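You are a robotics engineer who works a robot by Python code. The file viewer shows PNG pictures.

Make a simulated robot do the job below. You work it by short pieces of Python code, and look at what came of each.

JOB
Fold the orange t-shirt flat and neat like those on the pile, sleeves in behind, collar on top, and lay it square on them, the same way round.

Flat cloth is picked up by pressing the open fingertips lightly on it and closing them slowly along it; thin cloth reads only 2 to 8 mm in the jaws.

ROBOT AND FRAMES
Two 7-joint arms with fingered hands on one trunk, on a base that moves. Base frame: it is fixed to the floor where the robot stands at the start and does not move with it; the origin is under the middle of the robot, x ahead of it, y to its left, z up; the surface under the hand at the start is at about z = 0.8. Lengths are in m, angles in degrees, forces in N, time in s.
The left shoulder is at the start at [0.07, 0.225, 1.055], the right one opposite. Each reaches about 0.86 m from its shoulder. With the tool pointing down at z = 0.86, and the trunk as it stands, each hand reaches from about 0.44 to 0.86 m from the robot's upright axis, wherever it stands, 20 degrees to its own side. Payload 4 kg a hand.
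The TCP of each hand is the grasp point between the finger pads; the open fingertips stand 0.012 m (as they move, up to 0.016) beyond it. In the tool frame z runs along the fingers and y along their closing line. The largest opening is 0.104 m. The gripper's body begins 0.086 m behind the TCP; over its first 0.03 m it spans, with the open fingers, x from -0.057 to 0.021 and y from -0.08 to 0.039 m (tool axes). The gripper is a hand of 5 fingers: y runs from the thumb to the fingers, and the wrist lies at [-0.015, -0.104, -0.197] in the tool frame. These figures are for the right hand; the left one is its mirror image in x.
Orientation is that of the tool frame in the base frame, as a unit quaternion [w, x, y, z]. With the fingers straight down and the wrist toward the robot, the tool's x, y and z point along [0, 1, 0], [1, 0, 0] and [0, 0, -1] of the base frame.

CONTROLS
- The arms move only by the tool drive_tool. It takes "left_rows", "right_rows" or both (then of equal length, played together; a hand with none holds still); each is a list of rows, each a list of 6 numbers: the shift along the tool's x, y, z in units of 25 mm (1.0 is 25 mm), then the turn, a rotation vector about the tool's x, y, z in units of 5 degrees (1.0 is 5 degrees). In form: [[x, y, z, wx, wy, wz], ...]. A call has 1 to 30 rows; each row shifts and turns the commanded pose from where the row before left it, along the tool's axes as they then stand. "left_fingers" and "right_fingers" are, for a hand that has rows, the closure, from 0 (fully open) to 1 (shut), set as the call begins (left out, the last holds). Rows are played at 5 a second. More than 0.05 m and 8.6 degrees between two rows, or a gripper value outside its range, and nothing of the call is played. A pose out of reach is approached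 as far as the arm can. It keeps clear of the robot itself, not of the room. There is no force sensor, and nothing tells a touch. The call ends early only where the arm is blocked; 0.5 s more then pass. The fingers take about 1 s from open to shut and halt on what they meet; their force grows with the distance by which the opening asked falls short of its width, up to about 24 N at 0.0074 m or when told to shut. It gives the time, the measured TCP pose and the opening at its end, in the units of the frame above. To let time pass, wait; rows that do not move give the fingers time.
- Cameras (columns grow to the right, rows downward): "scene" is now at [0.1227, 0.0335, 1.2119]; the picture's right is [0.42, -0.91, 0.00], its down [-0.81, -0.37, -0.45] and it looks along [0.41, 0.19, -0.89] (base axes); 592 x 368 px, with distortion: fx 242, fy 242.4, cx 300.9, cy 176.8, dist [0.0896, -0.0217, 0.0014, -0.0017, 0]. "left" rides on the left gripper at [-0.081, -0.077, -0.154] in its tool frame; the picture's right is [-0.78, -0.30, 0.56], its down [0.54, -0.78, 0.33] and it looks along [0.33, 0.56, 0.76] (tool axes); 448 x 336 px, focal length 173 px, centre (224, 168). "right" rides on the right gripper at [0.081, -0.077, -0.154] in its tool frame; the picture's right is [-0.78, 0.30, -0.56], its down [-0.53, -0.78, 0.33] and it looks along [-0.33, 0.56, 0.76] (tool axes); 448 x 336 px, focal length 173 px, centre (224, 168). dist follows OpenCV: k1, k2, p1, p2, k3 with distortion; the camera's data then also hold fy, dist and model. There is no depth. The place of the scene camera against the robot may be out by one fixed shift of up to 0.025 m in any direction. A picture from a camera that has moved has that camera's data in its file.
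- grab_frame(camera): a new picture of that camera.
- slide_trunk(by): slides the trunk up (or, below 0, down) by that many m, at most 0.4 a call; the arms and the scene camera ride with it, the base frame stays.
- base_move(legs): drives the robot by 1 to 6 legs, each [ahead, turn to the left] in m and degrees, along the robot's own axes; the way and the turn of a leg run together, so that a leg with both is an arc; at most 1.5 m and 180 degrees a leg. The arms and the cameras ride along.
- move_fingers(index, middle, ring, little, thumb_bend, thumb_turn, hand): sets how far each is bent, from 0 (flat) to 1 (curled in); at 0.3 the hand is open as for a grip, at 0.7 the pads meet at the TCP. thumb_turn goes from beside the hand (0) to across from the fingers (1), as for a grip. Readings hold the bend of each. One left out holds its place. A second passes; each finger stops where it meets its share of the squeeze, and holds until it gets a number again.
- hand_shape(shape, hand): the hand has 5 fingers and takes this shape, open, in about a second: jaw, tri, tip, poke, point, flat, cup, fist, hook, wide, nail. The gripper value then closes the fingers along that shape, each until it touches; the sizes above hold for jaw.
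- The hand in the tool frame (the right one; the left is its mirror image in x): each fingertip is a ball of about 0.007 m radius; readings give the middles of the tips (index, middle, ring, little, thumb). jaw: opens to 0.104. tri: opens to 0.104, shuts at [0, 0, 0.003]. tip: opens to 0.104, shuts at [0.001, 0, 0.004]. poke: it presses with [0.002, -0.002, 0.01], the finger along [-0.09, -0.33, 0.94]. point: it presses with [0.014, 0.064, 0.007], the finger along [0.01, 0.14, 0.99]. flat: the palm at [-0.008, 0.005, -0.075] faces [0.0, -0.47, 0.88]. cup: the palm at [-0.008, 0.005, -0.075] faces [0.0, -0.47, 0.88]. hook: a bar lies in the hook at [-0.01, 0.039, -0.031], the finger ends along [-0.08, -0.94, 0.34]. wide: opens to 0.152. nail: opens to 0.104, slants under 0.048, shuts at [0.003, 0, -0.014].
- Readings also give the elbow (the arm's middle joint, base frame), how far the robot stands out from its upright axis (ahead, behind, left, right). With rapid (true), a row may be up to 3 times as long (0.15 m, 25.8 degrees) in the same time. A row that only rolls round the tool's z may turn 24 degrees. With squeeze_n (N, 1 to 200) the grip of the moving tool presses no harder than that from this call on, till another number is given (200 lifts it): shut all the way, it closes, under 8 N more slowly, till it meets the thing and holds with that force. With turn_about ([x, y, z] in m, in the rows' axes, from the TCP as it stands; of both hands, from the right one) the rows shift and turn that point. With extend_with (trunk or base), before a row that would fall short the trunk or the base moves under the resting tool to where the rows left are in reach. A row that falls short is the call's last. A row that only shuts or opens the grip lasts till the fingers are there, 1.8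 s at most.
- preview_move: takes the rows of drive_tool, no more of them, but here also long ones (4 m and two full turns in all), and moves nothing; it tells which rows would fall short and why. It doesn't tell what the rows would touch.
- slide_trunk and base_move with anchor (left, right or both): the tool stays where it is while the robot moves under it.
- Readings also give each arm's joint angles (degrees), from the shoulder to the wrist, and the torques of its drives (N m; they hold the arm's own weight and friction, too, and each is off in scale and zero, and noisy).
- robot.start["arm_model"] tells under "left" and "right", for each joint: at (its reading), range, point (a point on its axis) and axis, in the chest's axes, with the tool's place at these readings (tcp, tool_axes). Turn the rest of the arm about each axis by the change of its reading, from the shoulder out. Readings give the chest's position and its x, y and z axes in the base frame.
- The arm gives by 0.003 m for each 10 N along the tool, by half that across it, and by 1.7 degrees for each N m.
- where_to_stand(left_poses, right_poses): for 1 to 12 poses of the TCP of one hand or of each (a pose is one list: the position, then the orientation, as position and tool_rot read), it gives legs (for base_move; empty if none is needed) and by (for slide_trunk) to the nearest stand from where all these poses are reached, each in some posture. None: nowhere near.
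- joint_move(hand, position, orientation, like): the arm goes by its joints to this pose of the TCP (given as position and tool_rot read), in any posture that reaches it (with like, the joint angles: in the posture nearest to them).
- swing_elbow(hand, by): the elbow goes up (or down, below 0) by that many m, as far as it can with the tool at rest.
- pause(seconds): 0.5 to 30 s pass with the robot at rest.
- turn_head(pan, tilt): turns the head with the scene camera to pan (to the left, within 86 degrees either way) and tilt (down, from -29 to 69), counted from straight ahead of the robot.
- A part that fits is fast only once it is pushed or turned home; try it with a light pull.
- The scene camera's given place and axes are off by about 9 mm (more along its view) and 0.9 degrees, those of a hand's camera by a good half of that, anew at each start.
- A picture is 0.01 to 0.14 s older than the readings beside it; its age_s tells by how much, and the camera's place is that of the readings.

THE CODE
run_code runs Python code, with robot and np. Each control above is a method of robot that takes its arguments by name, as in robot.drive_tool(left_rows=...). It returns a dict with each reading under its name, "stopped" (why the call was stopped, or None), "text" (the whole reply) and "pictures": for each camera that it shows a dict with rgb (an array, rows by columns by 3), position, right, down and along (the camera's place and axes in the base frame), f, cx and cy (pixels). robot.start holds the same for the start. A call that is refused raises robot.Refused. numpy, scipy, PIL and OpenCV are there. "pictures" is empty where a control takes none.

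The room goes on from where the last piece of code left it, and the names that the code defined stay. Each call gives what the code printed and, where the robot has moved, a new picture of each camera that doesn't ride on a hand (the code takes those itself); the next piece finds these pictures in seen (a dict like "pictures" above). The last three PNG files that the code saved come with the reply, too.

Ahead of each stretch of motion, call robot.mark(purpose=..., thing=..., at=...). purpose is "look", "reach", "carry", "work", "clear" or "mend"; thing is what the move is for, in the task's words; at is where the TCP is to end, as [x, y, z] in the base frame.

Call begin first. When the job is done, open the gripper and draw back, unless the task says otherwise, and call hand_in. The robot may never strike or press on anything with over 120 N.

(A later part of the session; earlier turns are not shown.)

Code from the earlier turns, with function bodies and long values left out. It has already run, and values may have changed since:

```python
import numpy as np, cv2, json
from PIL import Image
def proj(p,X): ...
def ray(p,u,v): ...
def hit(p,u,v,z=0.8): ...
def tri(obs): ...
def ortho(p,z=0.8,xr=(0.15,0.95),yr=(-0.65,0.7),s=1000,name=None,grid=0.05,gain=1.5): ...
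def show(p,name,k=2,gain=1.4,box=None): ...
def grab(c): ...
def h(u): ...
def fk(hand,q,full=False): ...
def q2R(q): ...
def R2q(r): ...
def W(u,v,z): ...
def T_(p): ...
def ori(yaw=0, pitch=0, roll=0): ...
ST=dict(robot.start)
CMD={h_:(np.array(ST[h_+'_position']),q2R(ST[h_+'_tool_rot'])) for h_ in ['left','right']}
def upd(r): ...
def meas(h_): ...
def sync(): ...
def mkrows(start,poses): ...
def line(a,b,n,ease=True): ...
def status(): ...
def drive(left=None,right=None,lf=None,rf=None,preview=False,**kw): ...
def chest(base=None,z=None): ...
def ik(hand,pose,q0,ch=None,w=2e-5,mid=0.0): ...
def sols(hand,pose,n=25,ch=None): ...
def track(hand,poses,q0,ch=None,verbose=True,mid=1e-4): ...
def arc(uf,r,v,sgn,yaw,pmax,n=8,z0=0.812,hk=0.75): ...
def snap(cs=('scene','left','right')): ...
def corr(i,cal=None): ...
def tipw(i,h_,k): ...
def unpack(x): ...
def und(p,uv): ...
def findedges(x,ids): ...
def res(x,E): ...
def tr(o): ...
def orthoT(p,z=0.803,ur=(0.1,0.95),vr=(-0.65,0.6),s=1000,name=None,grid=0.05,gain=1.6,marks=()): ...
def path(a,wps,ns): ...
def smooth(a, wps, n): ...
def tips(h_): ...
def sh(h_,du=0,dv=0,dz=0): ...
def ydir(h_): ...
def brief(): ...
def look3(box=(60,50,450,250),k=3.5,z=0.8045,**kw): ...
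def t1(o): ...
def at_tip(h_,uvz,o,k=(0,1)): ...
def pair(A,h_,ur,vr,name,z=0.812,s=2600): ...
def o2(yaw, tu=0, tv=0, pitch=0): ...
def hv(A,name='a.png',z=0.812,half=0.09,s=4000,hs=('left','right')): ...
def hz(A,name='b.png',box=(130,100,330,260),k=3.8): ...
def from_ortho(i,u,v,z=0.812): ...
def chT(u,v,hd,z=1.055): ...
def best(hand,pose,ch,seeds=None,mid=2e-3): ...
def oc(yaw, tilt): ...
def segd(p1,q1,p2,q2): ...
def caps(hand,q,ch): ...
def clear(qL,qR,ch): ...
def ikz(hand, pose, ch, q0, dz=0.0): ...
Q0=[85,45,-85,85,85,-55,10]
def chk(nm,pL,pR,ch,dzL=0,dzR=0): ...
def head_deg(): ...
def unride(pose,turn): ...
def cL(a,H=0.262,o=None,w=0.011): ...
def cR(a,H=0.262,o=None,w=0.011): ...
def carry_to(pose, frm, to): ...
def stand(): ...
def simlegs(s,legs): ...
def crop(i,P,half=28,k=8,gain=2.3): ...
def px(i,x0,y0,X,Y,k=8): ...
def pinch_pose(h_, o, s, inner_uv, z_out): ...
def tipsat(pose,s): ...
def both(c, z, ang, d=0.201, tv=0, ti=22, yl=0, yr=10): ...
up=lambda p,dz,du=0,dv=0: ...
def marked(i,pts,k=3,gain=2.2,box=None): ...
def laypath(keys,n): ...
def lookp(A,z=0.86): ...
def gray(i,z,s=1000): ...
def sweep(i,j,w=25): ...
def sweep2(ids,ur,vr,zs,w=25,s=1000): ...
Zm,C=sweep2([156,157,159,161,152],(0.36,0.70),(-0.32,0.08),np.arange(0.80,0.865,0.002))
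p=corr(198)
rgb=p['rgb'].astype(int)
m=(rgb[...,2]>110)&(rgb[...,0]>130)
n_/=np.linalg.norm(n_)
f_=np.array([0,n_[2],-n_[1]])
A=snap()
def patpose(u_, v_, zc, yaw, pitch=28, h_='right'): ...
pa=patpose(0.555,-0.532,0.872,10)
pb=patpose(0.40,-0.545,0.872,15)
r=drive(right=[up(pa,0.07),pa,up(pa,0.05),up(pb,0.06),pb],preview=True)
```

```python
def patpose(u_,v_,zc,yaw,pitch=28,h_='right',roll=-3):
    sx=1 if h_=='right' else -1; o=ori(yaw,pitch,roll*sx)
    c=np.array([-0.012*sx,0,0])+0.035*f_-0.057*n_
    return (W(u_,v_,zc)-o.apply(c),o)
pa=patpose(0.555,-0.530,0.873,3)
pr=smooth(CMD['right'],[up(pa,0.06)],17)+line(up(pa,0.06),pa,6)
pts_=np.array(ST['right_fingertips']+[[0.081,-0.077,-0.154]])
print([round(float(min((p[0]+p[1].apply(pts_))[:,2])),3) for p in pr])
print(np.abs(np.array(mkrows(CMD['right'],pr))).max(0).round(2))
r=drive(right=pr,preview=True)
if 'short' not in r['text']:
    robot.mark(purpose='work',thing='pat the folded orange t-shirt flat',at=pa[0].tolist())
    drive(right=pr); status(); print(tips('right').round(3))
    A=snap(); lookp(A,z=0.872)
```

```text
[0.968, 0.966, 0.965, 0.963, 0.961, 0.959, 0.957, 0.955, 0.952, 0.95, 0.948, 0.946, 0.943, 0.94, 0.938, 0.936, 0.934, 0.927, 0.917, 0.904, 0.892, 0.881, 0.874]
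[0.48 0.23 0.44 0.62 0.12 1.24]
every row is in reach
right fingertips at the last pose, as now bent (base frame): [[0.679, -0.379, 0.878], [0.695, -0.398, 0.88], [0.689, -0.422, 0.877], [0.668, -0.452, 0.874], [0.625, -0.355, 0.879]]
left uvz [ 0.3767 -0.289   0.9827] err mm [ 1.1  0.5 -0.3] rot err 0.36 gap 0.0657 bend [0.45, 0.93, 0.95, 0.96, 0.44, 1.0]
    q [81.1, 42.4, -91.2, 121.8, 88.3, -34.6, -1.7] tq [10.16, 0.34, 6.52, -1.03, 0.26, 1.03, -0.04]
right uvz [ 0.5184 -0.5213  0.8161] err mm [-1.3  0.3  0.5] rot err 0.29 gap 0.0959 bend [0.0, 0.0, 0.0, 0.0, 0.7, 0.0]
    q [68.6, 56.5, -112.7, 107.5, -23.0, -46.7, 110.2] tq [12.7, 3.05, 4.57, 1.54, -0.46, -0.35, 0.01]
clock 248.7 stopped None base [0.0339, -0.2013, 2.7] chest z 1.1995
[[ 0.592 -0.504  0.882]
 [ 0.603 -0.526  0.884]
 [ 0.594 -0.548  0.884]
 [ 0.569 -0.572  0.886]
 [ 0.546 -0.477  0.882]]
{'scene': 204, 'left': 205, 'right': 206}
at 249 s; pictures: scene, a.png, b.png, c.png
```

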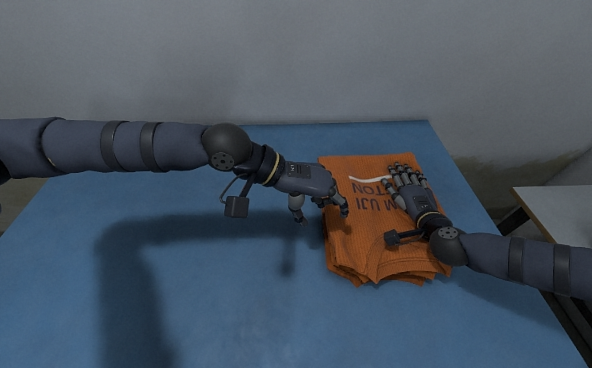

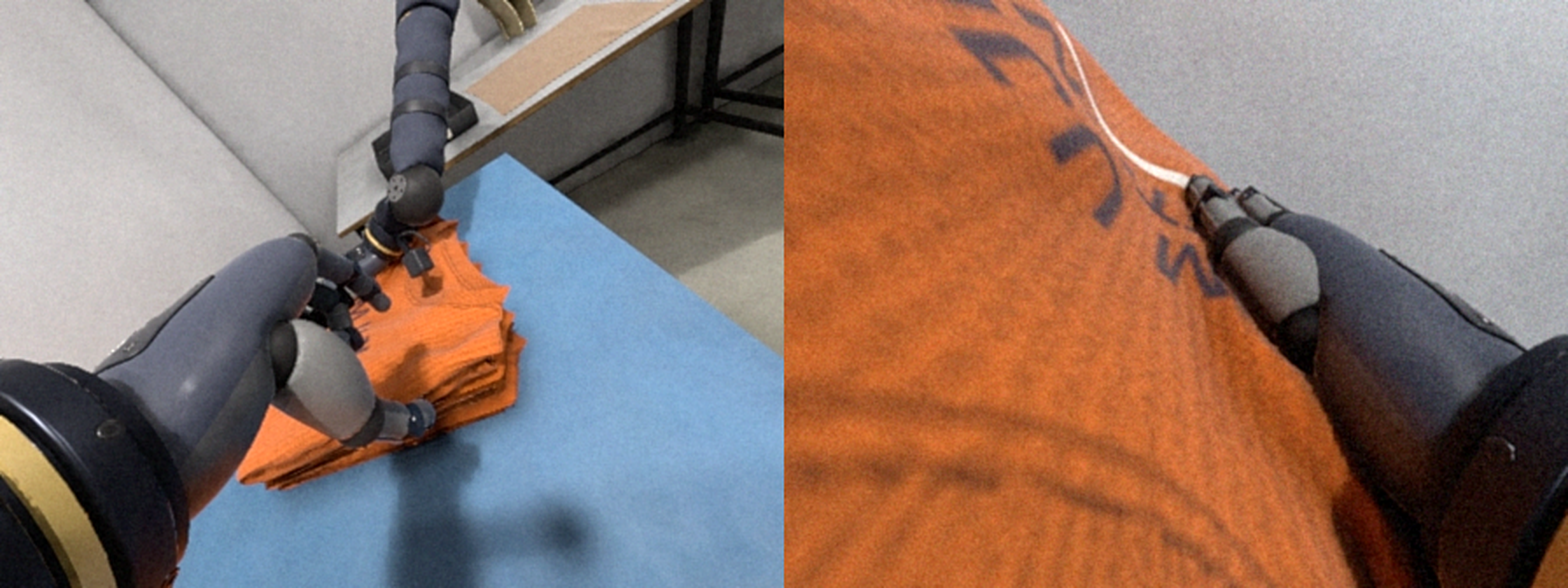

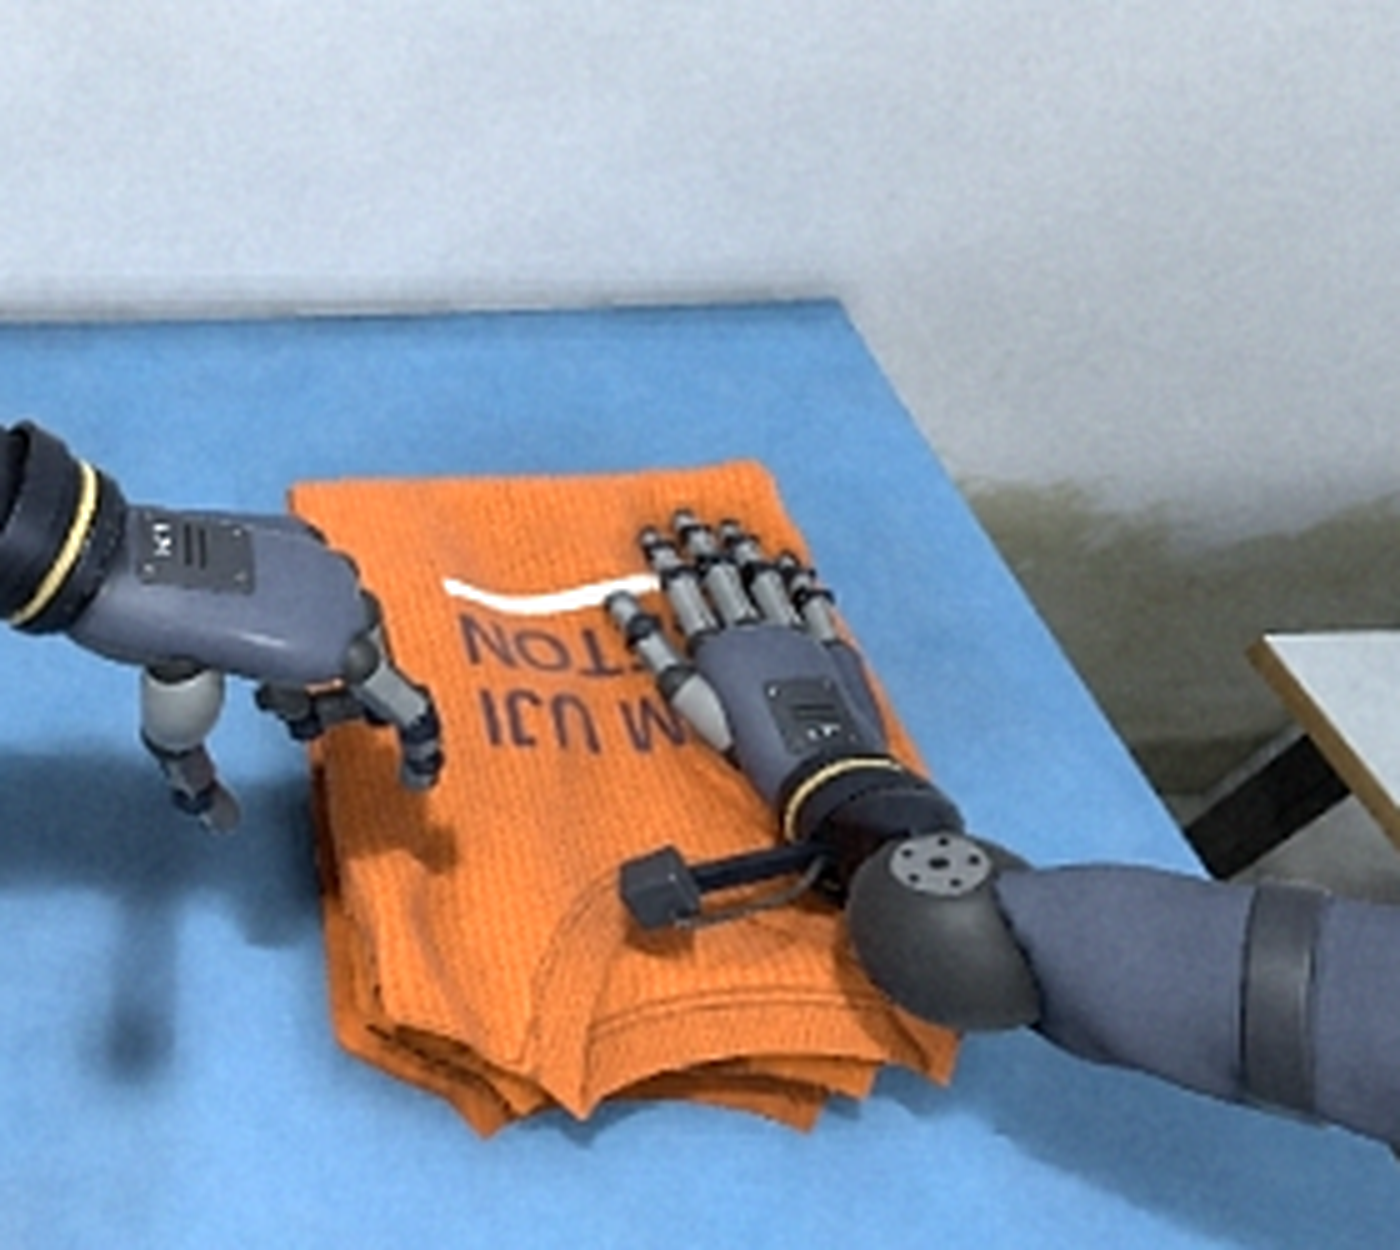

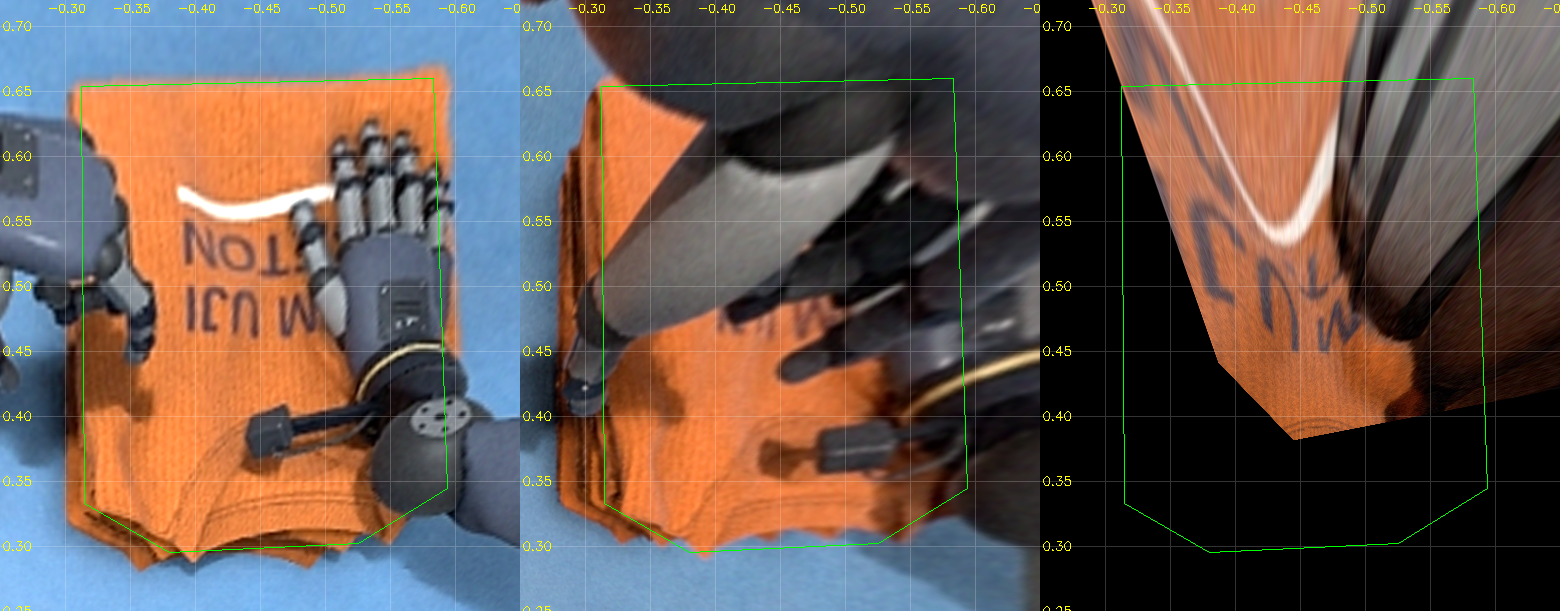

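```python
drive(right=line(pa,up(pa,-0.007),2)); brief()
pb=patpose(0.395,-0.545,0.870,3)
pr=smooth(CMD['right'],[up(pa,0.04),up(pb,0.065,0.06),up(pb,0.06)],12)
r=drive(right=pr,preview=True)
if 'short' not in r['text']:
    drive(right=pr); status()
    A=snap(); lookp(A,z=0.872)
    def stripe(i,u0=0.560):
        p=corr(i); rgb=p['rgb'].astype(int); m=(rgb[...,2]>110)&(rgb[...,0]>130); m[:165]=0; m[186:]=0; m[:,:345]=0; m[:,410:]=0; out=[]
        for x in range(350,405,5):
            ys=np.where(m[:,x])[0]
            if len(ys):
                d=T_(ray(p,x,ys.mean())); o=T_(p['position']); t=(u0-o[0])/d[0]; q=o+t*d; out.append((round(float(q[1]),3),round(float(q[2]*1000-853))))
        print(i,out)
    stripe(198); stripe(A['scene']['id'])
```

```text
left err [ 1.   0.7 -0.3] gap 0.0657 tips z [0.9892 1.0263 1.0305 1.0364 0.9685] y [ 0.0378 -0.0035 -0.0068 -0.0072 -0.0396] tq [10.44, 0.26, 6.6, -1.0]
right err [-0.9  0.2  2.4] gap 0.0 tips z [0.8778 0.8793 0.8795 0.8806 0.8773] y [0.0968 0.106  0.0978 0.0751 0.0571] tq [10.92, 2.78, 3.48, 0.83]
every row is in reach
right fingertips at the last pose, as now bent (base frame): [[0.525, -0.424, 0.94], [0.541, -0.443, 0.94], [0.537, -0.466, 0.941], [0.517, -0.495, 0.942], [0.475, -0.407, 0.939]]
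left uvz [ 0.377  -0.289   0.9826] err mm [ 1.4  0.5 -0.4] rot err 0.36 gap 0.0657 bend [0.45, 0.93, 0.95, 0.96, 0.44, 1.0]
    q [81.1, 42.4, -91.2, 121.8, 88.3, -34.7, -1.6] tq [10.74, 0.16, 6.75, -1.04, 0.23, 1.02, -0.03]
right uvz [ 0.3584 -0.5361  0.8728] err mm [-1.3  0.5  0.2] rot err 0.44 gap 0.0 bend [0.0, 0.0, 0.0, 0.0, 0.7, 0.0]
    q [63.7, 82.9, -116.2, 137.2, -35.2, -52.3, 106.3] tq [7.25, 4.32, 3.58, 2.63, -0.69, -0.32, 0.01]
clock 252.8 stopped None base [0.0339, -0.2013, 2.7] chest z 1.1992
{'scene': 207, 'left': 208, 'right': 209}
198 [(-0.387, 32), (-0.402, 25), (-0.417, 21), (-0.431, 18), (-0.444, 22), (-0.457, 26), (-0.468, 35), (-0.48, 43), (-0.492, 47), (-0.505, 46), (-0.52, 42)]
207 [(-0.387, 32), (-0.402, 25), (-0.417, 16), (-0.431, 15), (-0.445, 17), (-0.458, 21), (-0.47, 30), (-0.482, 34), (-0.495, 38), (-0.507, 40), (-0.521, 39)]
at 253 s; pictures: scene, a.png, b.png, c.png
```

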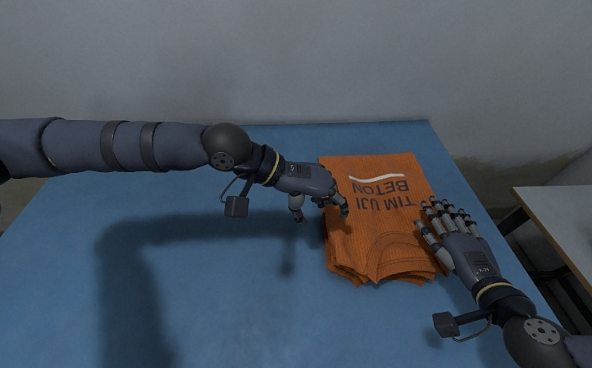

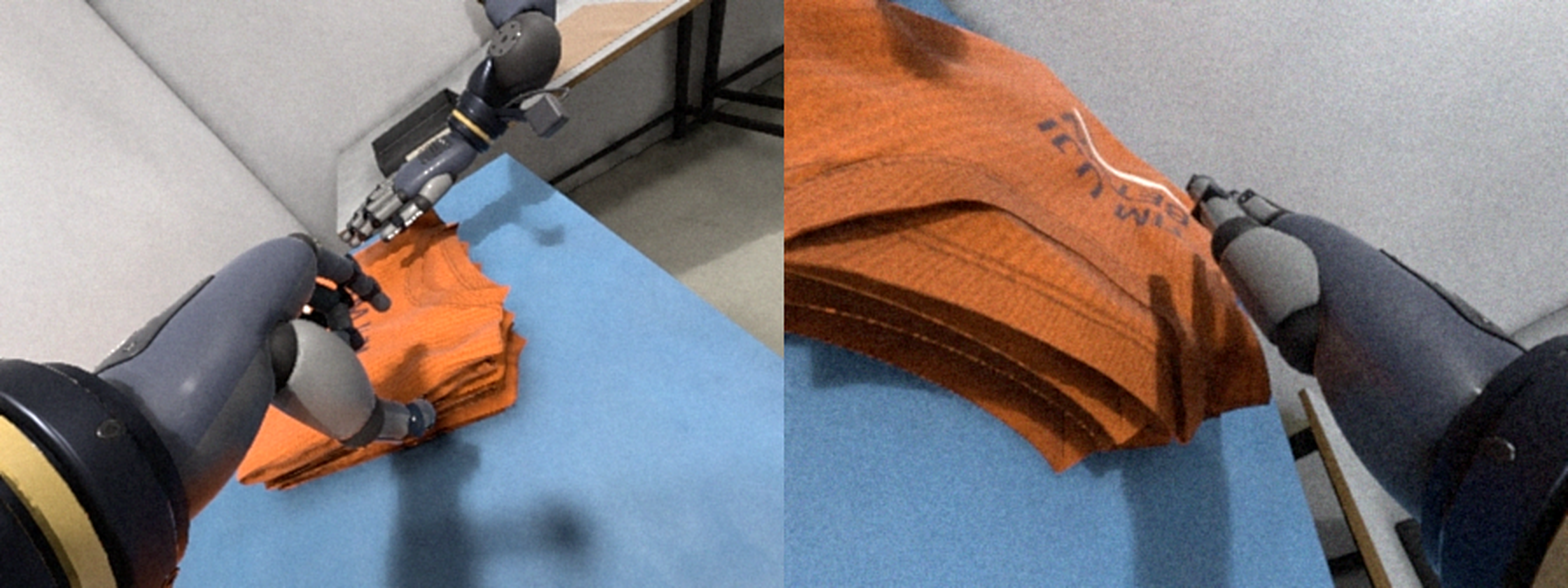

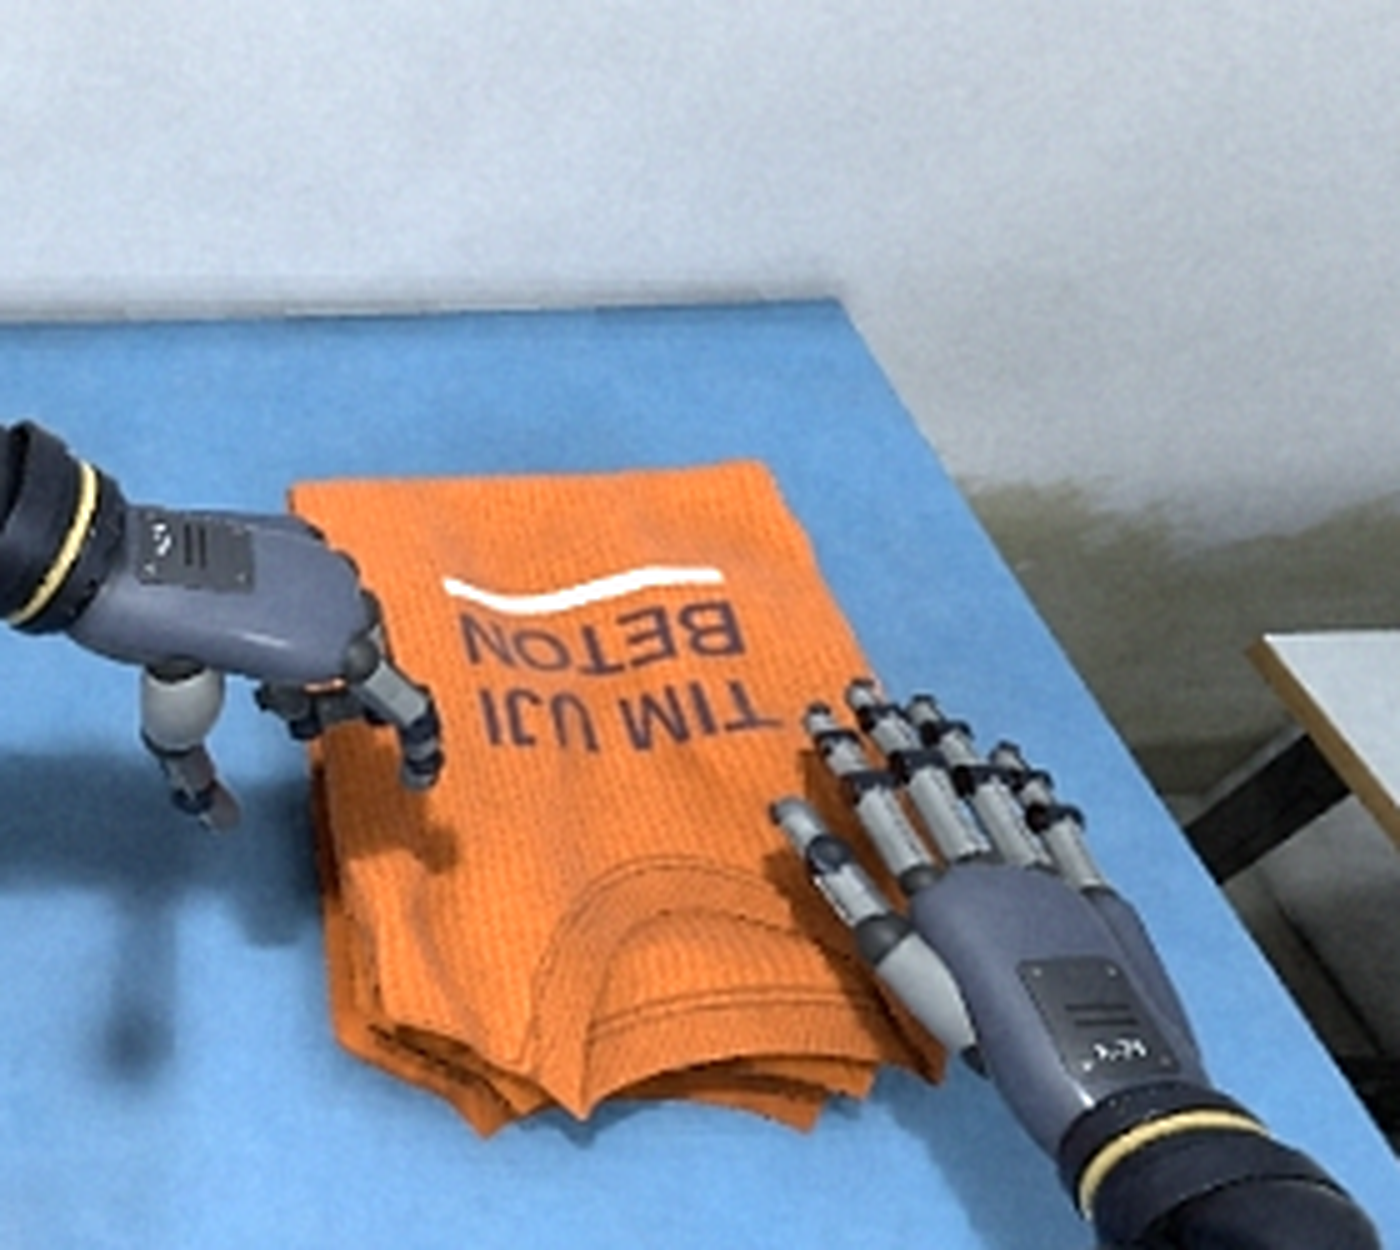

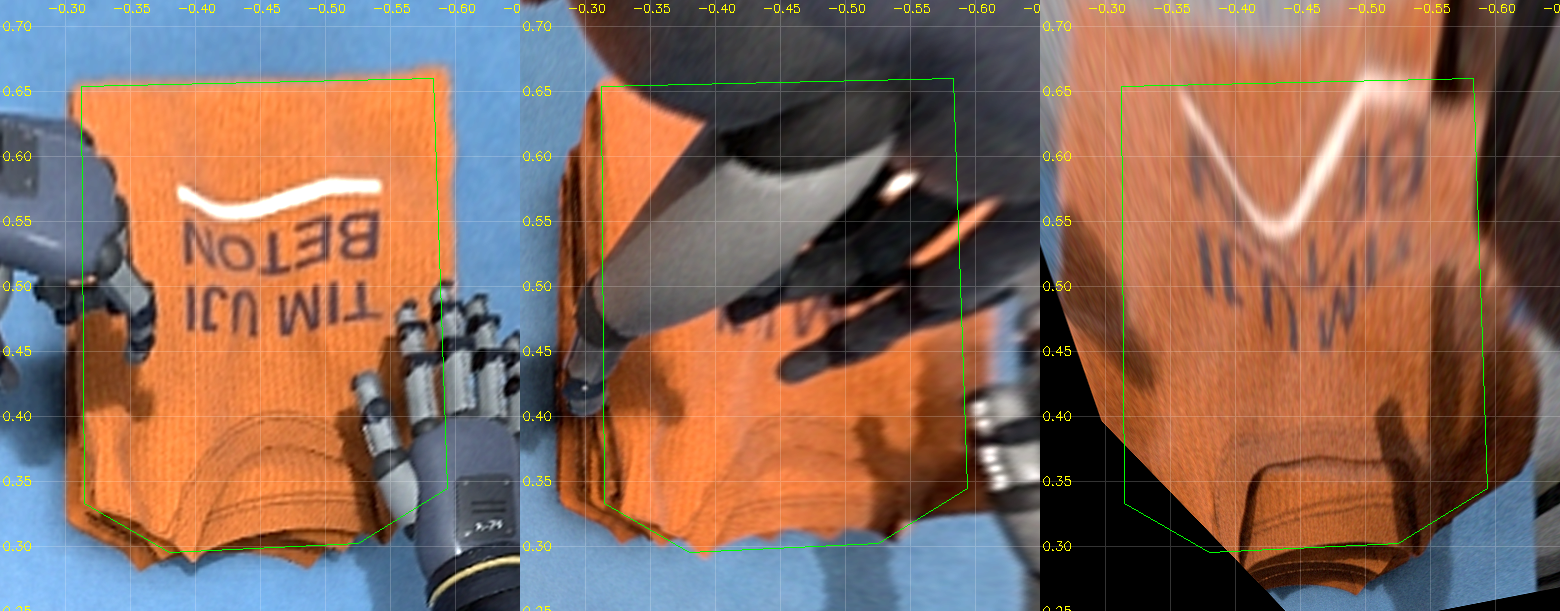

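```python
pb=patpose(0.395,-0.547,0.866,3)
pr=line(CMD['right'],pb,6)
r=drive(right=pr,preview=True)
if 'short' not in r['text']:
    robot.mark(purpose='work',thing='pat the folded orange t-shirt flat',at=pb[0].tolist())
    drive(right=pr); status(); print(tips('right').round(3))
    A=snap(); lookp(A,z=0.872)
```

```text
every row is in reach
right fingertips at the last pose, as now bent (base frame): [[0.526, -0.426, 0.874], [0.541, -0.445, 0.876], [0.537, -0.468, 0.877], [0.517, -0.497, 0.878], [0.475, -0.409, 0.875]]
left uvz [ 0.3767 -0.2889  0.9827] err mm [ 1.1  0.6 -0.3] rot err 0.36 gap 0.0657 bend [0.45, 0.93, 0.95, 0.96, 0.44, 1.0]
    q [81.1, 42.4, -91.2, 121.8, 88.3, -34.7, -1.6] tq [10.35, 0.54, 6.62, -1.14, 0.28, 1.03, -0.05]
right uvz [ 0.3591 -0.5373  0.81  ] err mm [-0.6  1.3  1.4] rot err 0.39 gap 0.0 bend [0.0, 0.0, 0.0, 0.0, 0.7, 0.0]
    q [59.9, 74.4, -121.7, 127.1, -45.3, -56.5, 117.0] tq [6.83, 5.37, 2.43, 2.68, -0.52, -0.48, 0.02]
clock 254.4 stopped None base [0.0339, -0.2013, 2.7] chest z 1.1989
[[ 0.432 -0.521  0.876]
 [ 0.445 -0.542  0.878]
 [ 0.435 -0.564  0.879]
 [ 0.409 -0.588  0.88 ]
 [ 0.386 -0.493  0.876]]
{'scene': 210, 'left': 211, 'right': 212}
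at 254 s; pictures: scene, a.png, b.png, c.png
```

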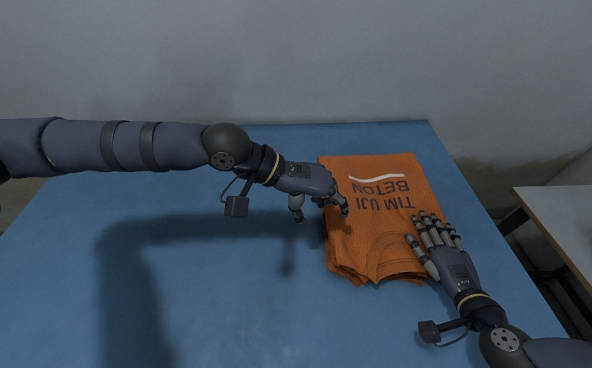

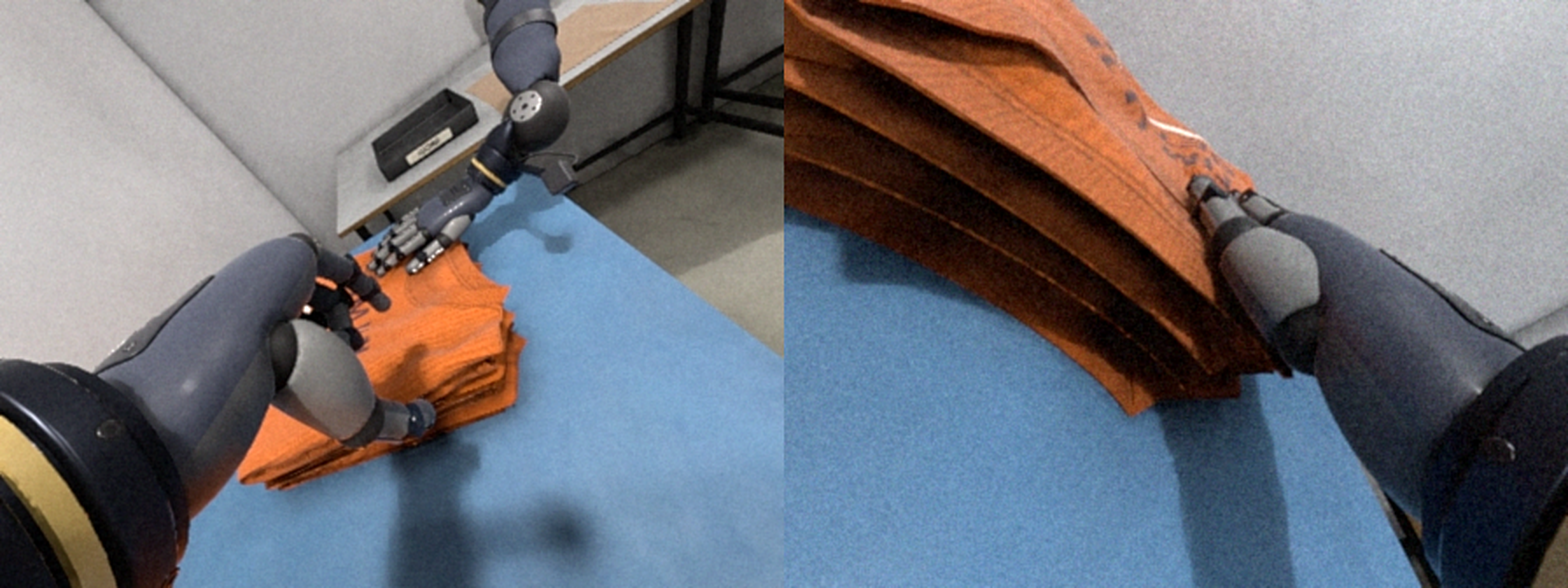

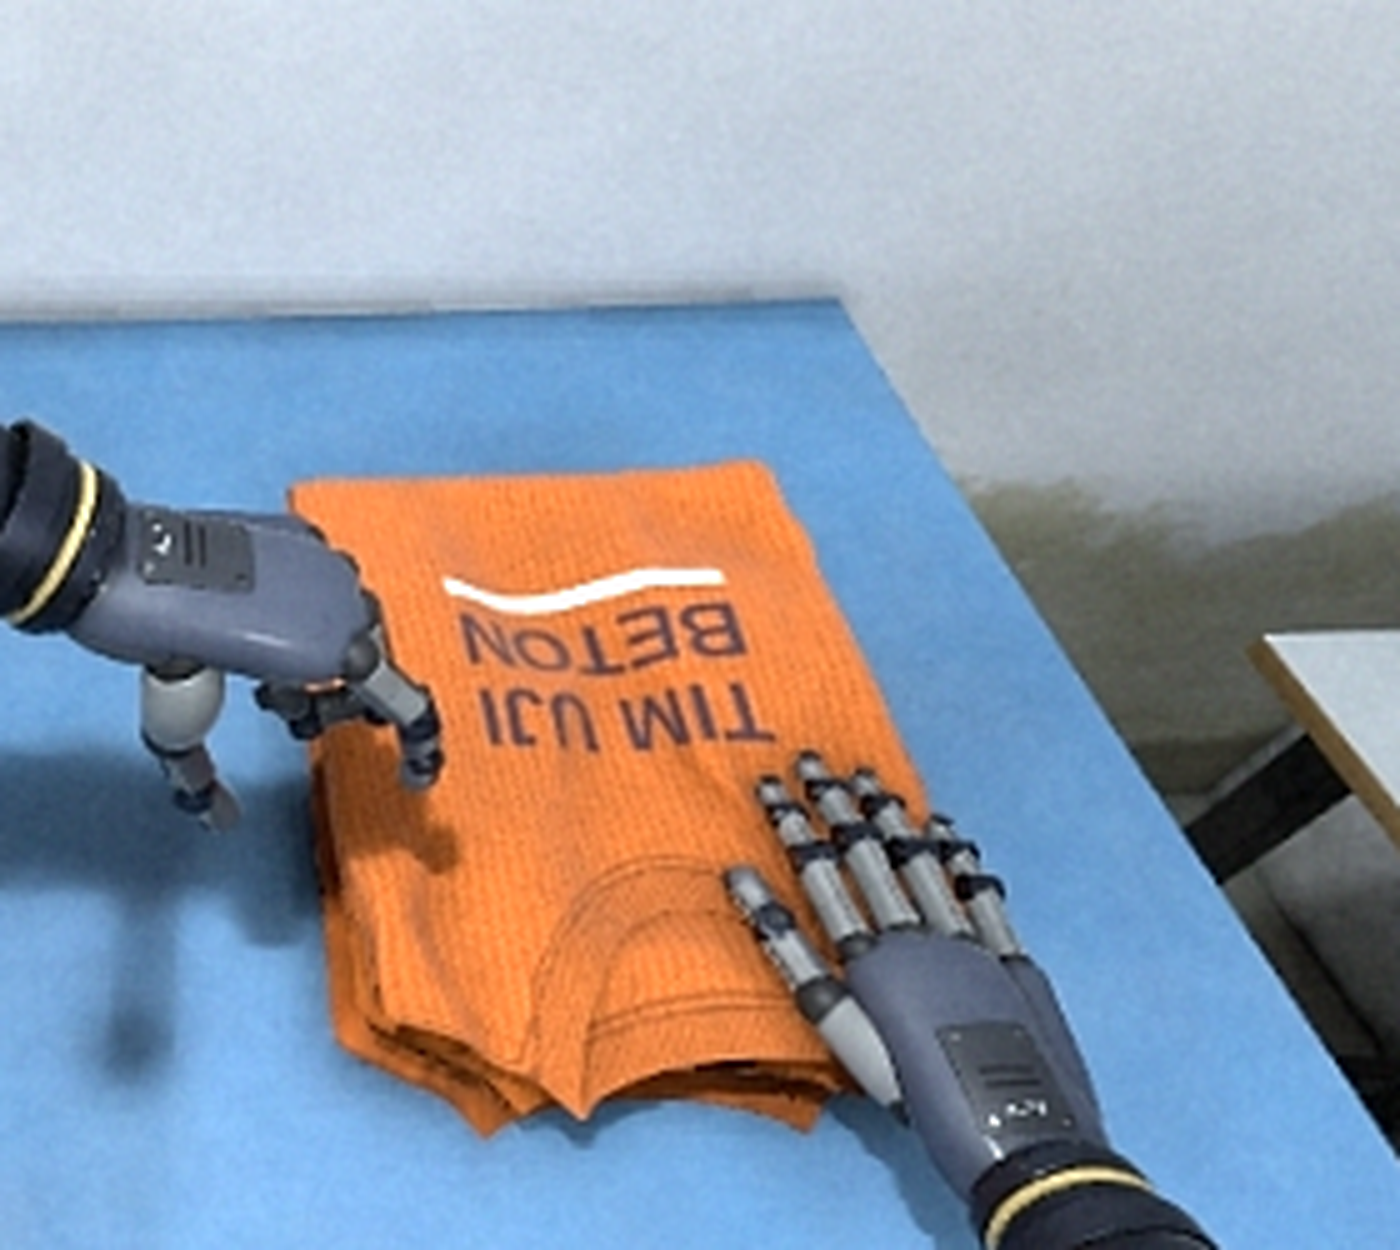

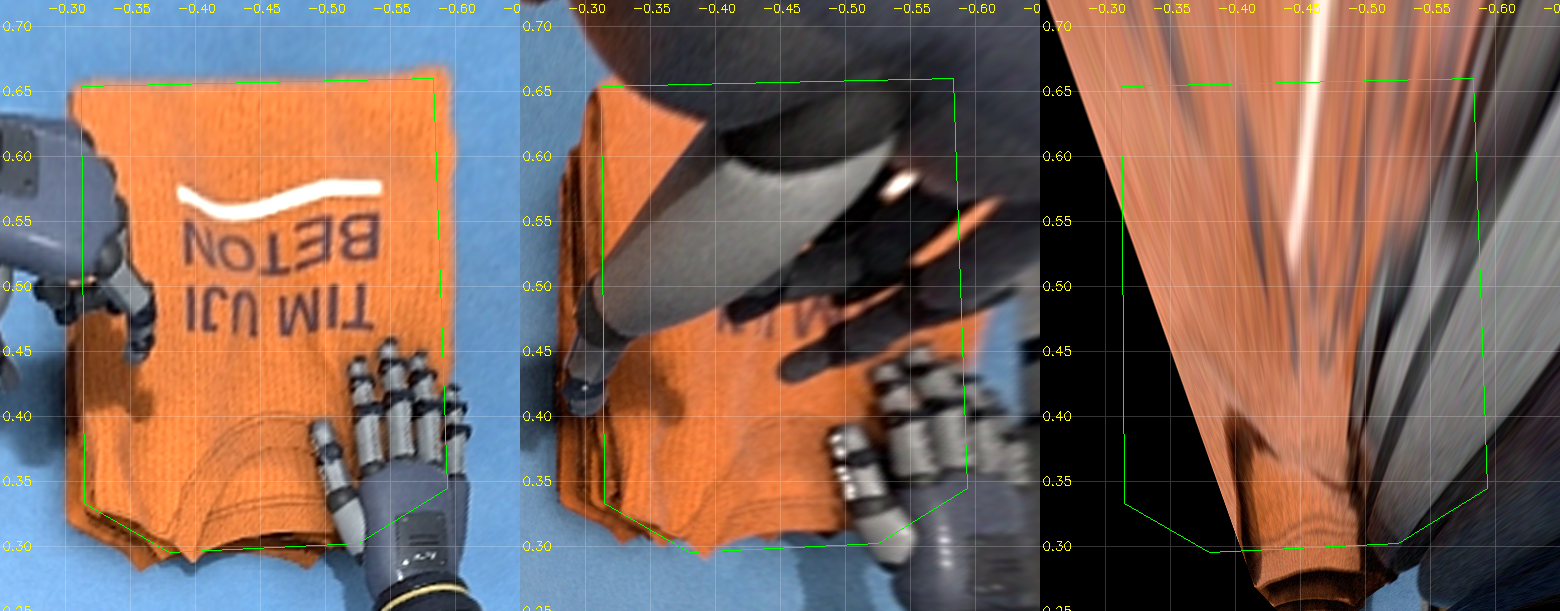

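```python
pr=[up(pb,-0.004),up(pb,-0.005)]+line(up(pb,-0.005),up(pb,0.10,0.02),8)
r=drive(right=pr,preview=True)
if 'short' not in r['text']:
    drive(right=pr); status()
    A=snap(); lookp(A,z=0.88); stripe(A['scene']['id'])
    ids=[A[c]['id'] for c in ('scene','right')]
    Zm,C=sweep2(ids,(0.28,0.68),(-0.62,-0.28),np.arange(0.85,0.915,0.002))
    print('v=     ',' '.join(f'{-0.28-c_/1000:5.2f}' for c_ in range(40,330,20)))
    for r_ in range(60,390,20):
        print(f'u={0.68-r_/1000:.3f}',' '.join((f'{Zm[r_,c_]*1000-853:5.0f}' if C[r_,c_]>0.55 else '    .') for c_ in range(40,330,20)))
```

```text
every row is in reach
right fingertips at the last pose, as now bent (base frame): [[0.545, -0.422, 0.975], [0.562, -0.441, 0.977], [0.557, -0.465, 0.977], [0.537, -0.493, 0.978], [0.495, -0.405, 0.975]]
left uvz [ 0.3769 -0.289   0.9826] err mm [ 1.3  0.6 -0.4] rot err 0.36 gap 0.0657 bend [0.45, 0.93, 0.95, 0.96, 0.44, 1.0]
    q [81.1, 42.4, -91.2, 121.8, 88.3, -34.7, -1.6] tq [10.44, 0.38, 6.55, -1.15, 0.24, 1.03, 0.01]
right uvz [ 0.3793 -0.5377  0.9078] err mm [-0.4  0.9 -0.8] rot err 0.44 gap 0.0959 bend [0.0, 0.0, 0.0, 0.0, 0.32, 0.0]
    q [70.0, 84.6, -113.1, 139.4, -23.7, -49.5, 99.0] tq [6.51, 3.21, 4.05, 2.61, -0.76, -0.19, 0.09]
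clock 257.4 stopped None base [0.0339, -0.2013, 2.7] chest z 1.1989
{'scene': 213, 'left': 214, 'right': 215}
213 [(-0.387, 33), (-0.402, 24), (-0.417, 15), (-0.432, 15), (-0.445, 17), (-0.458, 21), (-0.47, 30), (-0.482, 34), (-0.495, 37), (-0.507, 39), (-0.521, 39)]
v=      -0.32 -0.34 -0.36 -0.38 -0.40 -0.42 -0.44 -0.46 -0.48 -0.50 -0.52 -0.54 -0.56 -0.58 -0.60
u=0.620    35    21     .     7     .     .     .     .     .    27     .     .    41    27     .
u=0.600     .     .     .     .     .     .     .     .     .     .     .     .    51    29     .
u=0.580     .     .     .     .    31    17    19    29    37    37    37    37     .    31     .
u=0.560     .     .     .    29     .    15    13     .     .    35    35    35     .    29     .
u=0.540     .     .     .    15     .     .     .    15     .    35    35    29    45     .     .
u=0.520     .     .    59    37     .     .     .    19     .    31    31    33     .     .     .
u=0.500     .     .    61    37     .     .     .     .     .    29    31    41     .     .     .
u=0.480     .     .     .    35    33    27    23    17    17    33    31    61    33     .     .
u=0.460     .     .     .    35    33    25    19    15    13    31    31     .     .     .     .
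u=0.440     .     .     .     .     .     .     .     .     .     .    31     .     .     .     .
u=0.420     .     .    41     .     .     .     .     .     .    33    31    27    21     .     .
u=0.400     .    37    35    35     .     .     .     .     .     9    17    15    25     .     .
u=0.380     .     .     .     .     .     .    13    11     7     7    17    17     .     .     .
u=0.360     .     .     .     .    27     .    15     5     5     .     9    19    19    -3     .
u=0.340     .     .     .     .     .    23     5     5     3     5     5     1     7     5     .
u=0.320     .     .     .     .     .     .    -3    -3    -3     .     .     .     .     .     .
u=0.300     .     .     .     .     .     .     .     .     .     .     .     .     .     .     .
at 257 s; pictures: scene, a.png, b.png, c.png
```

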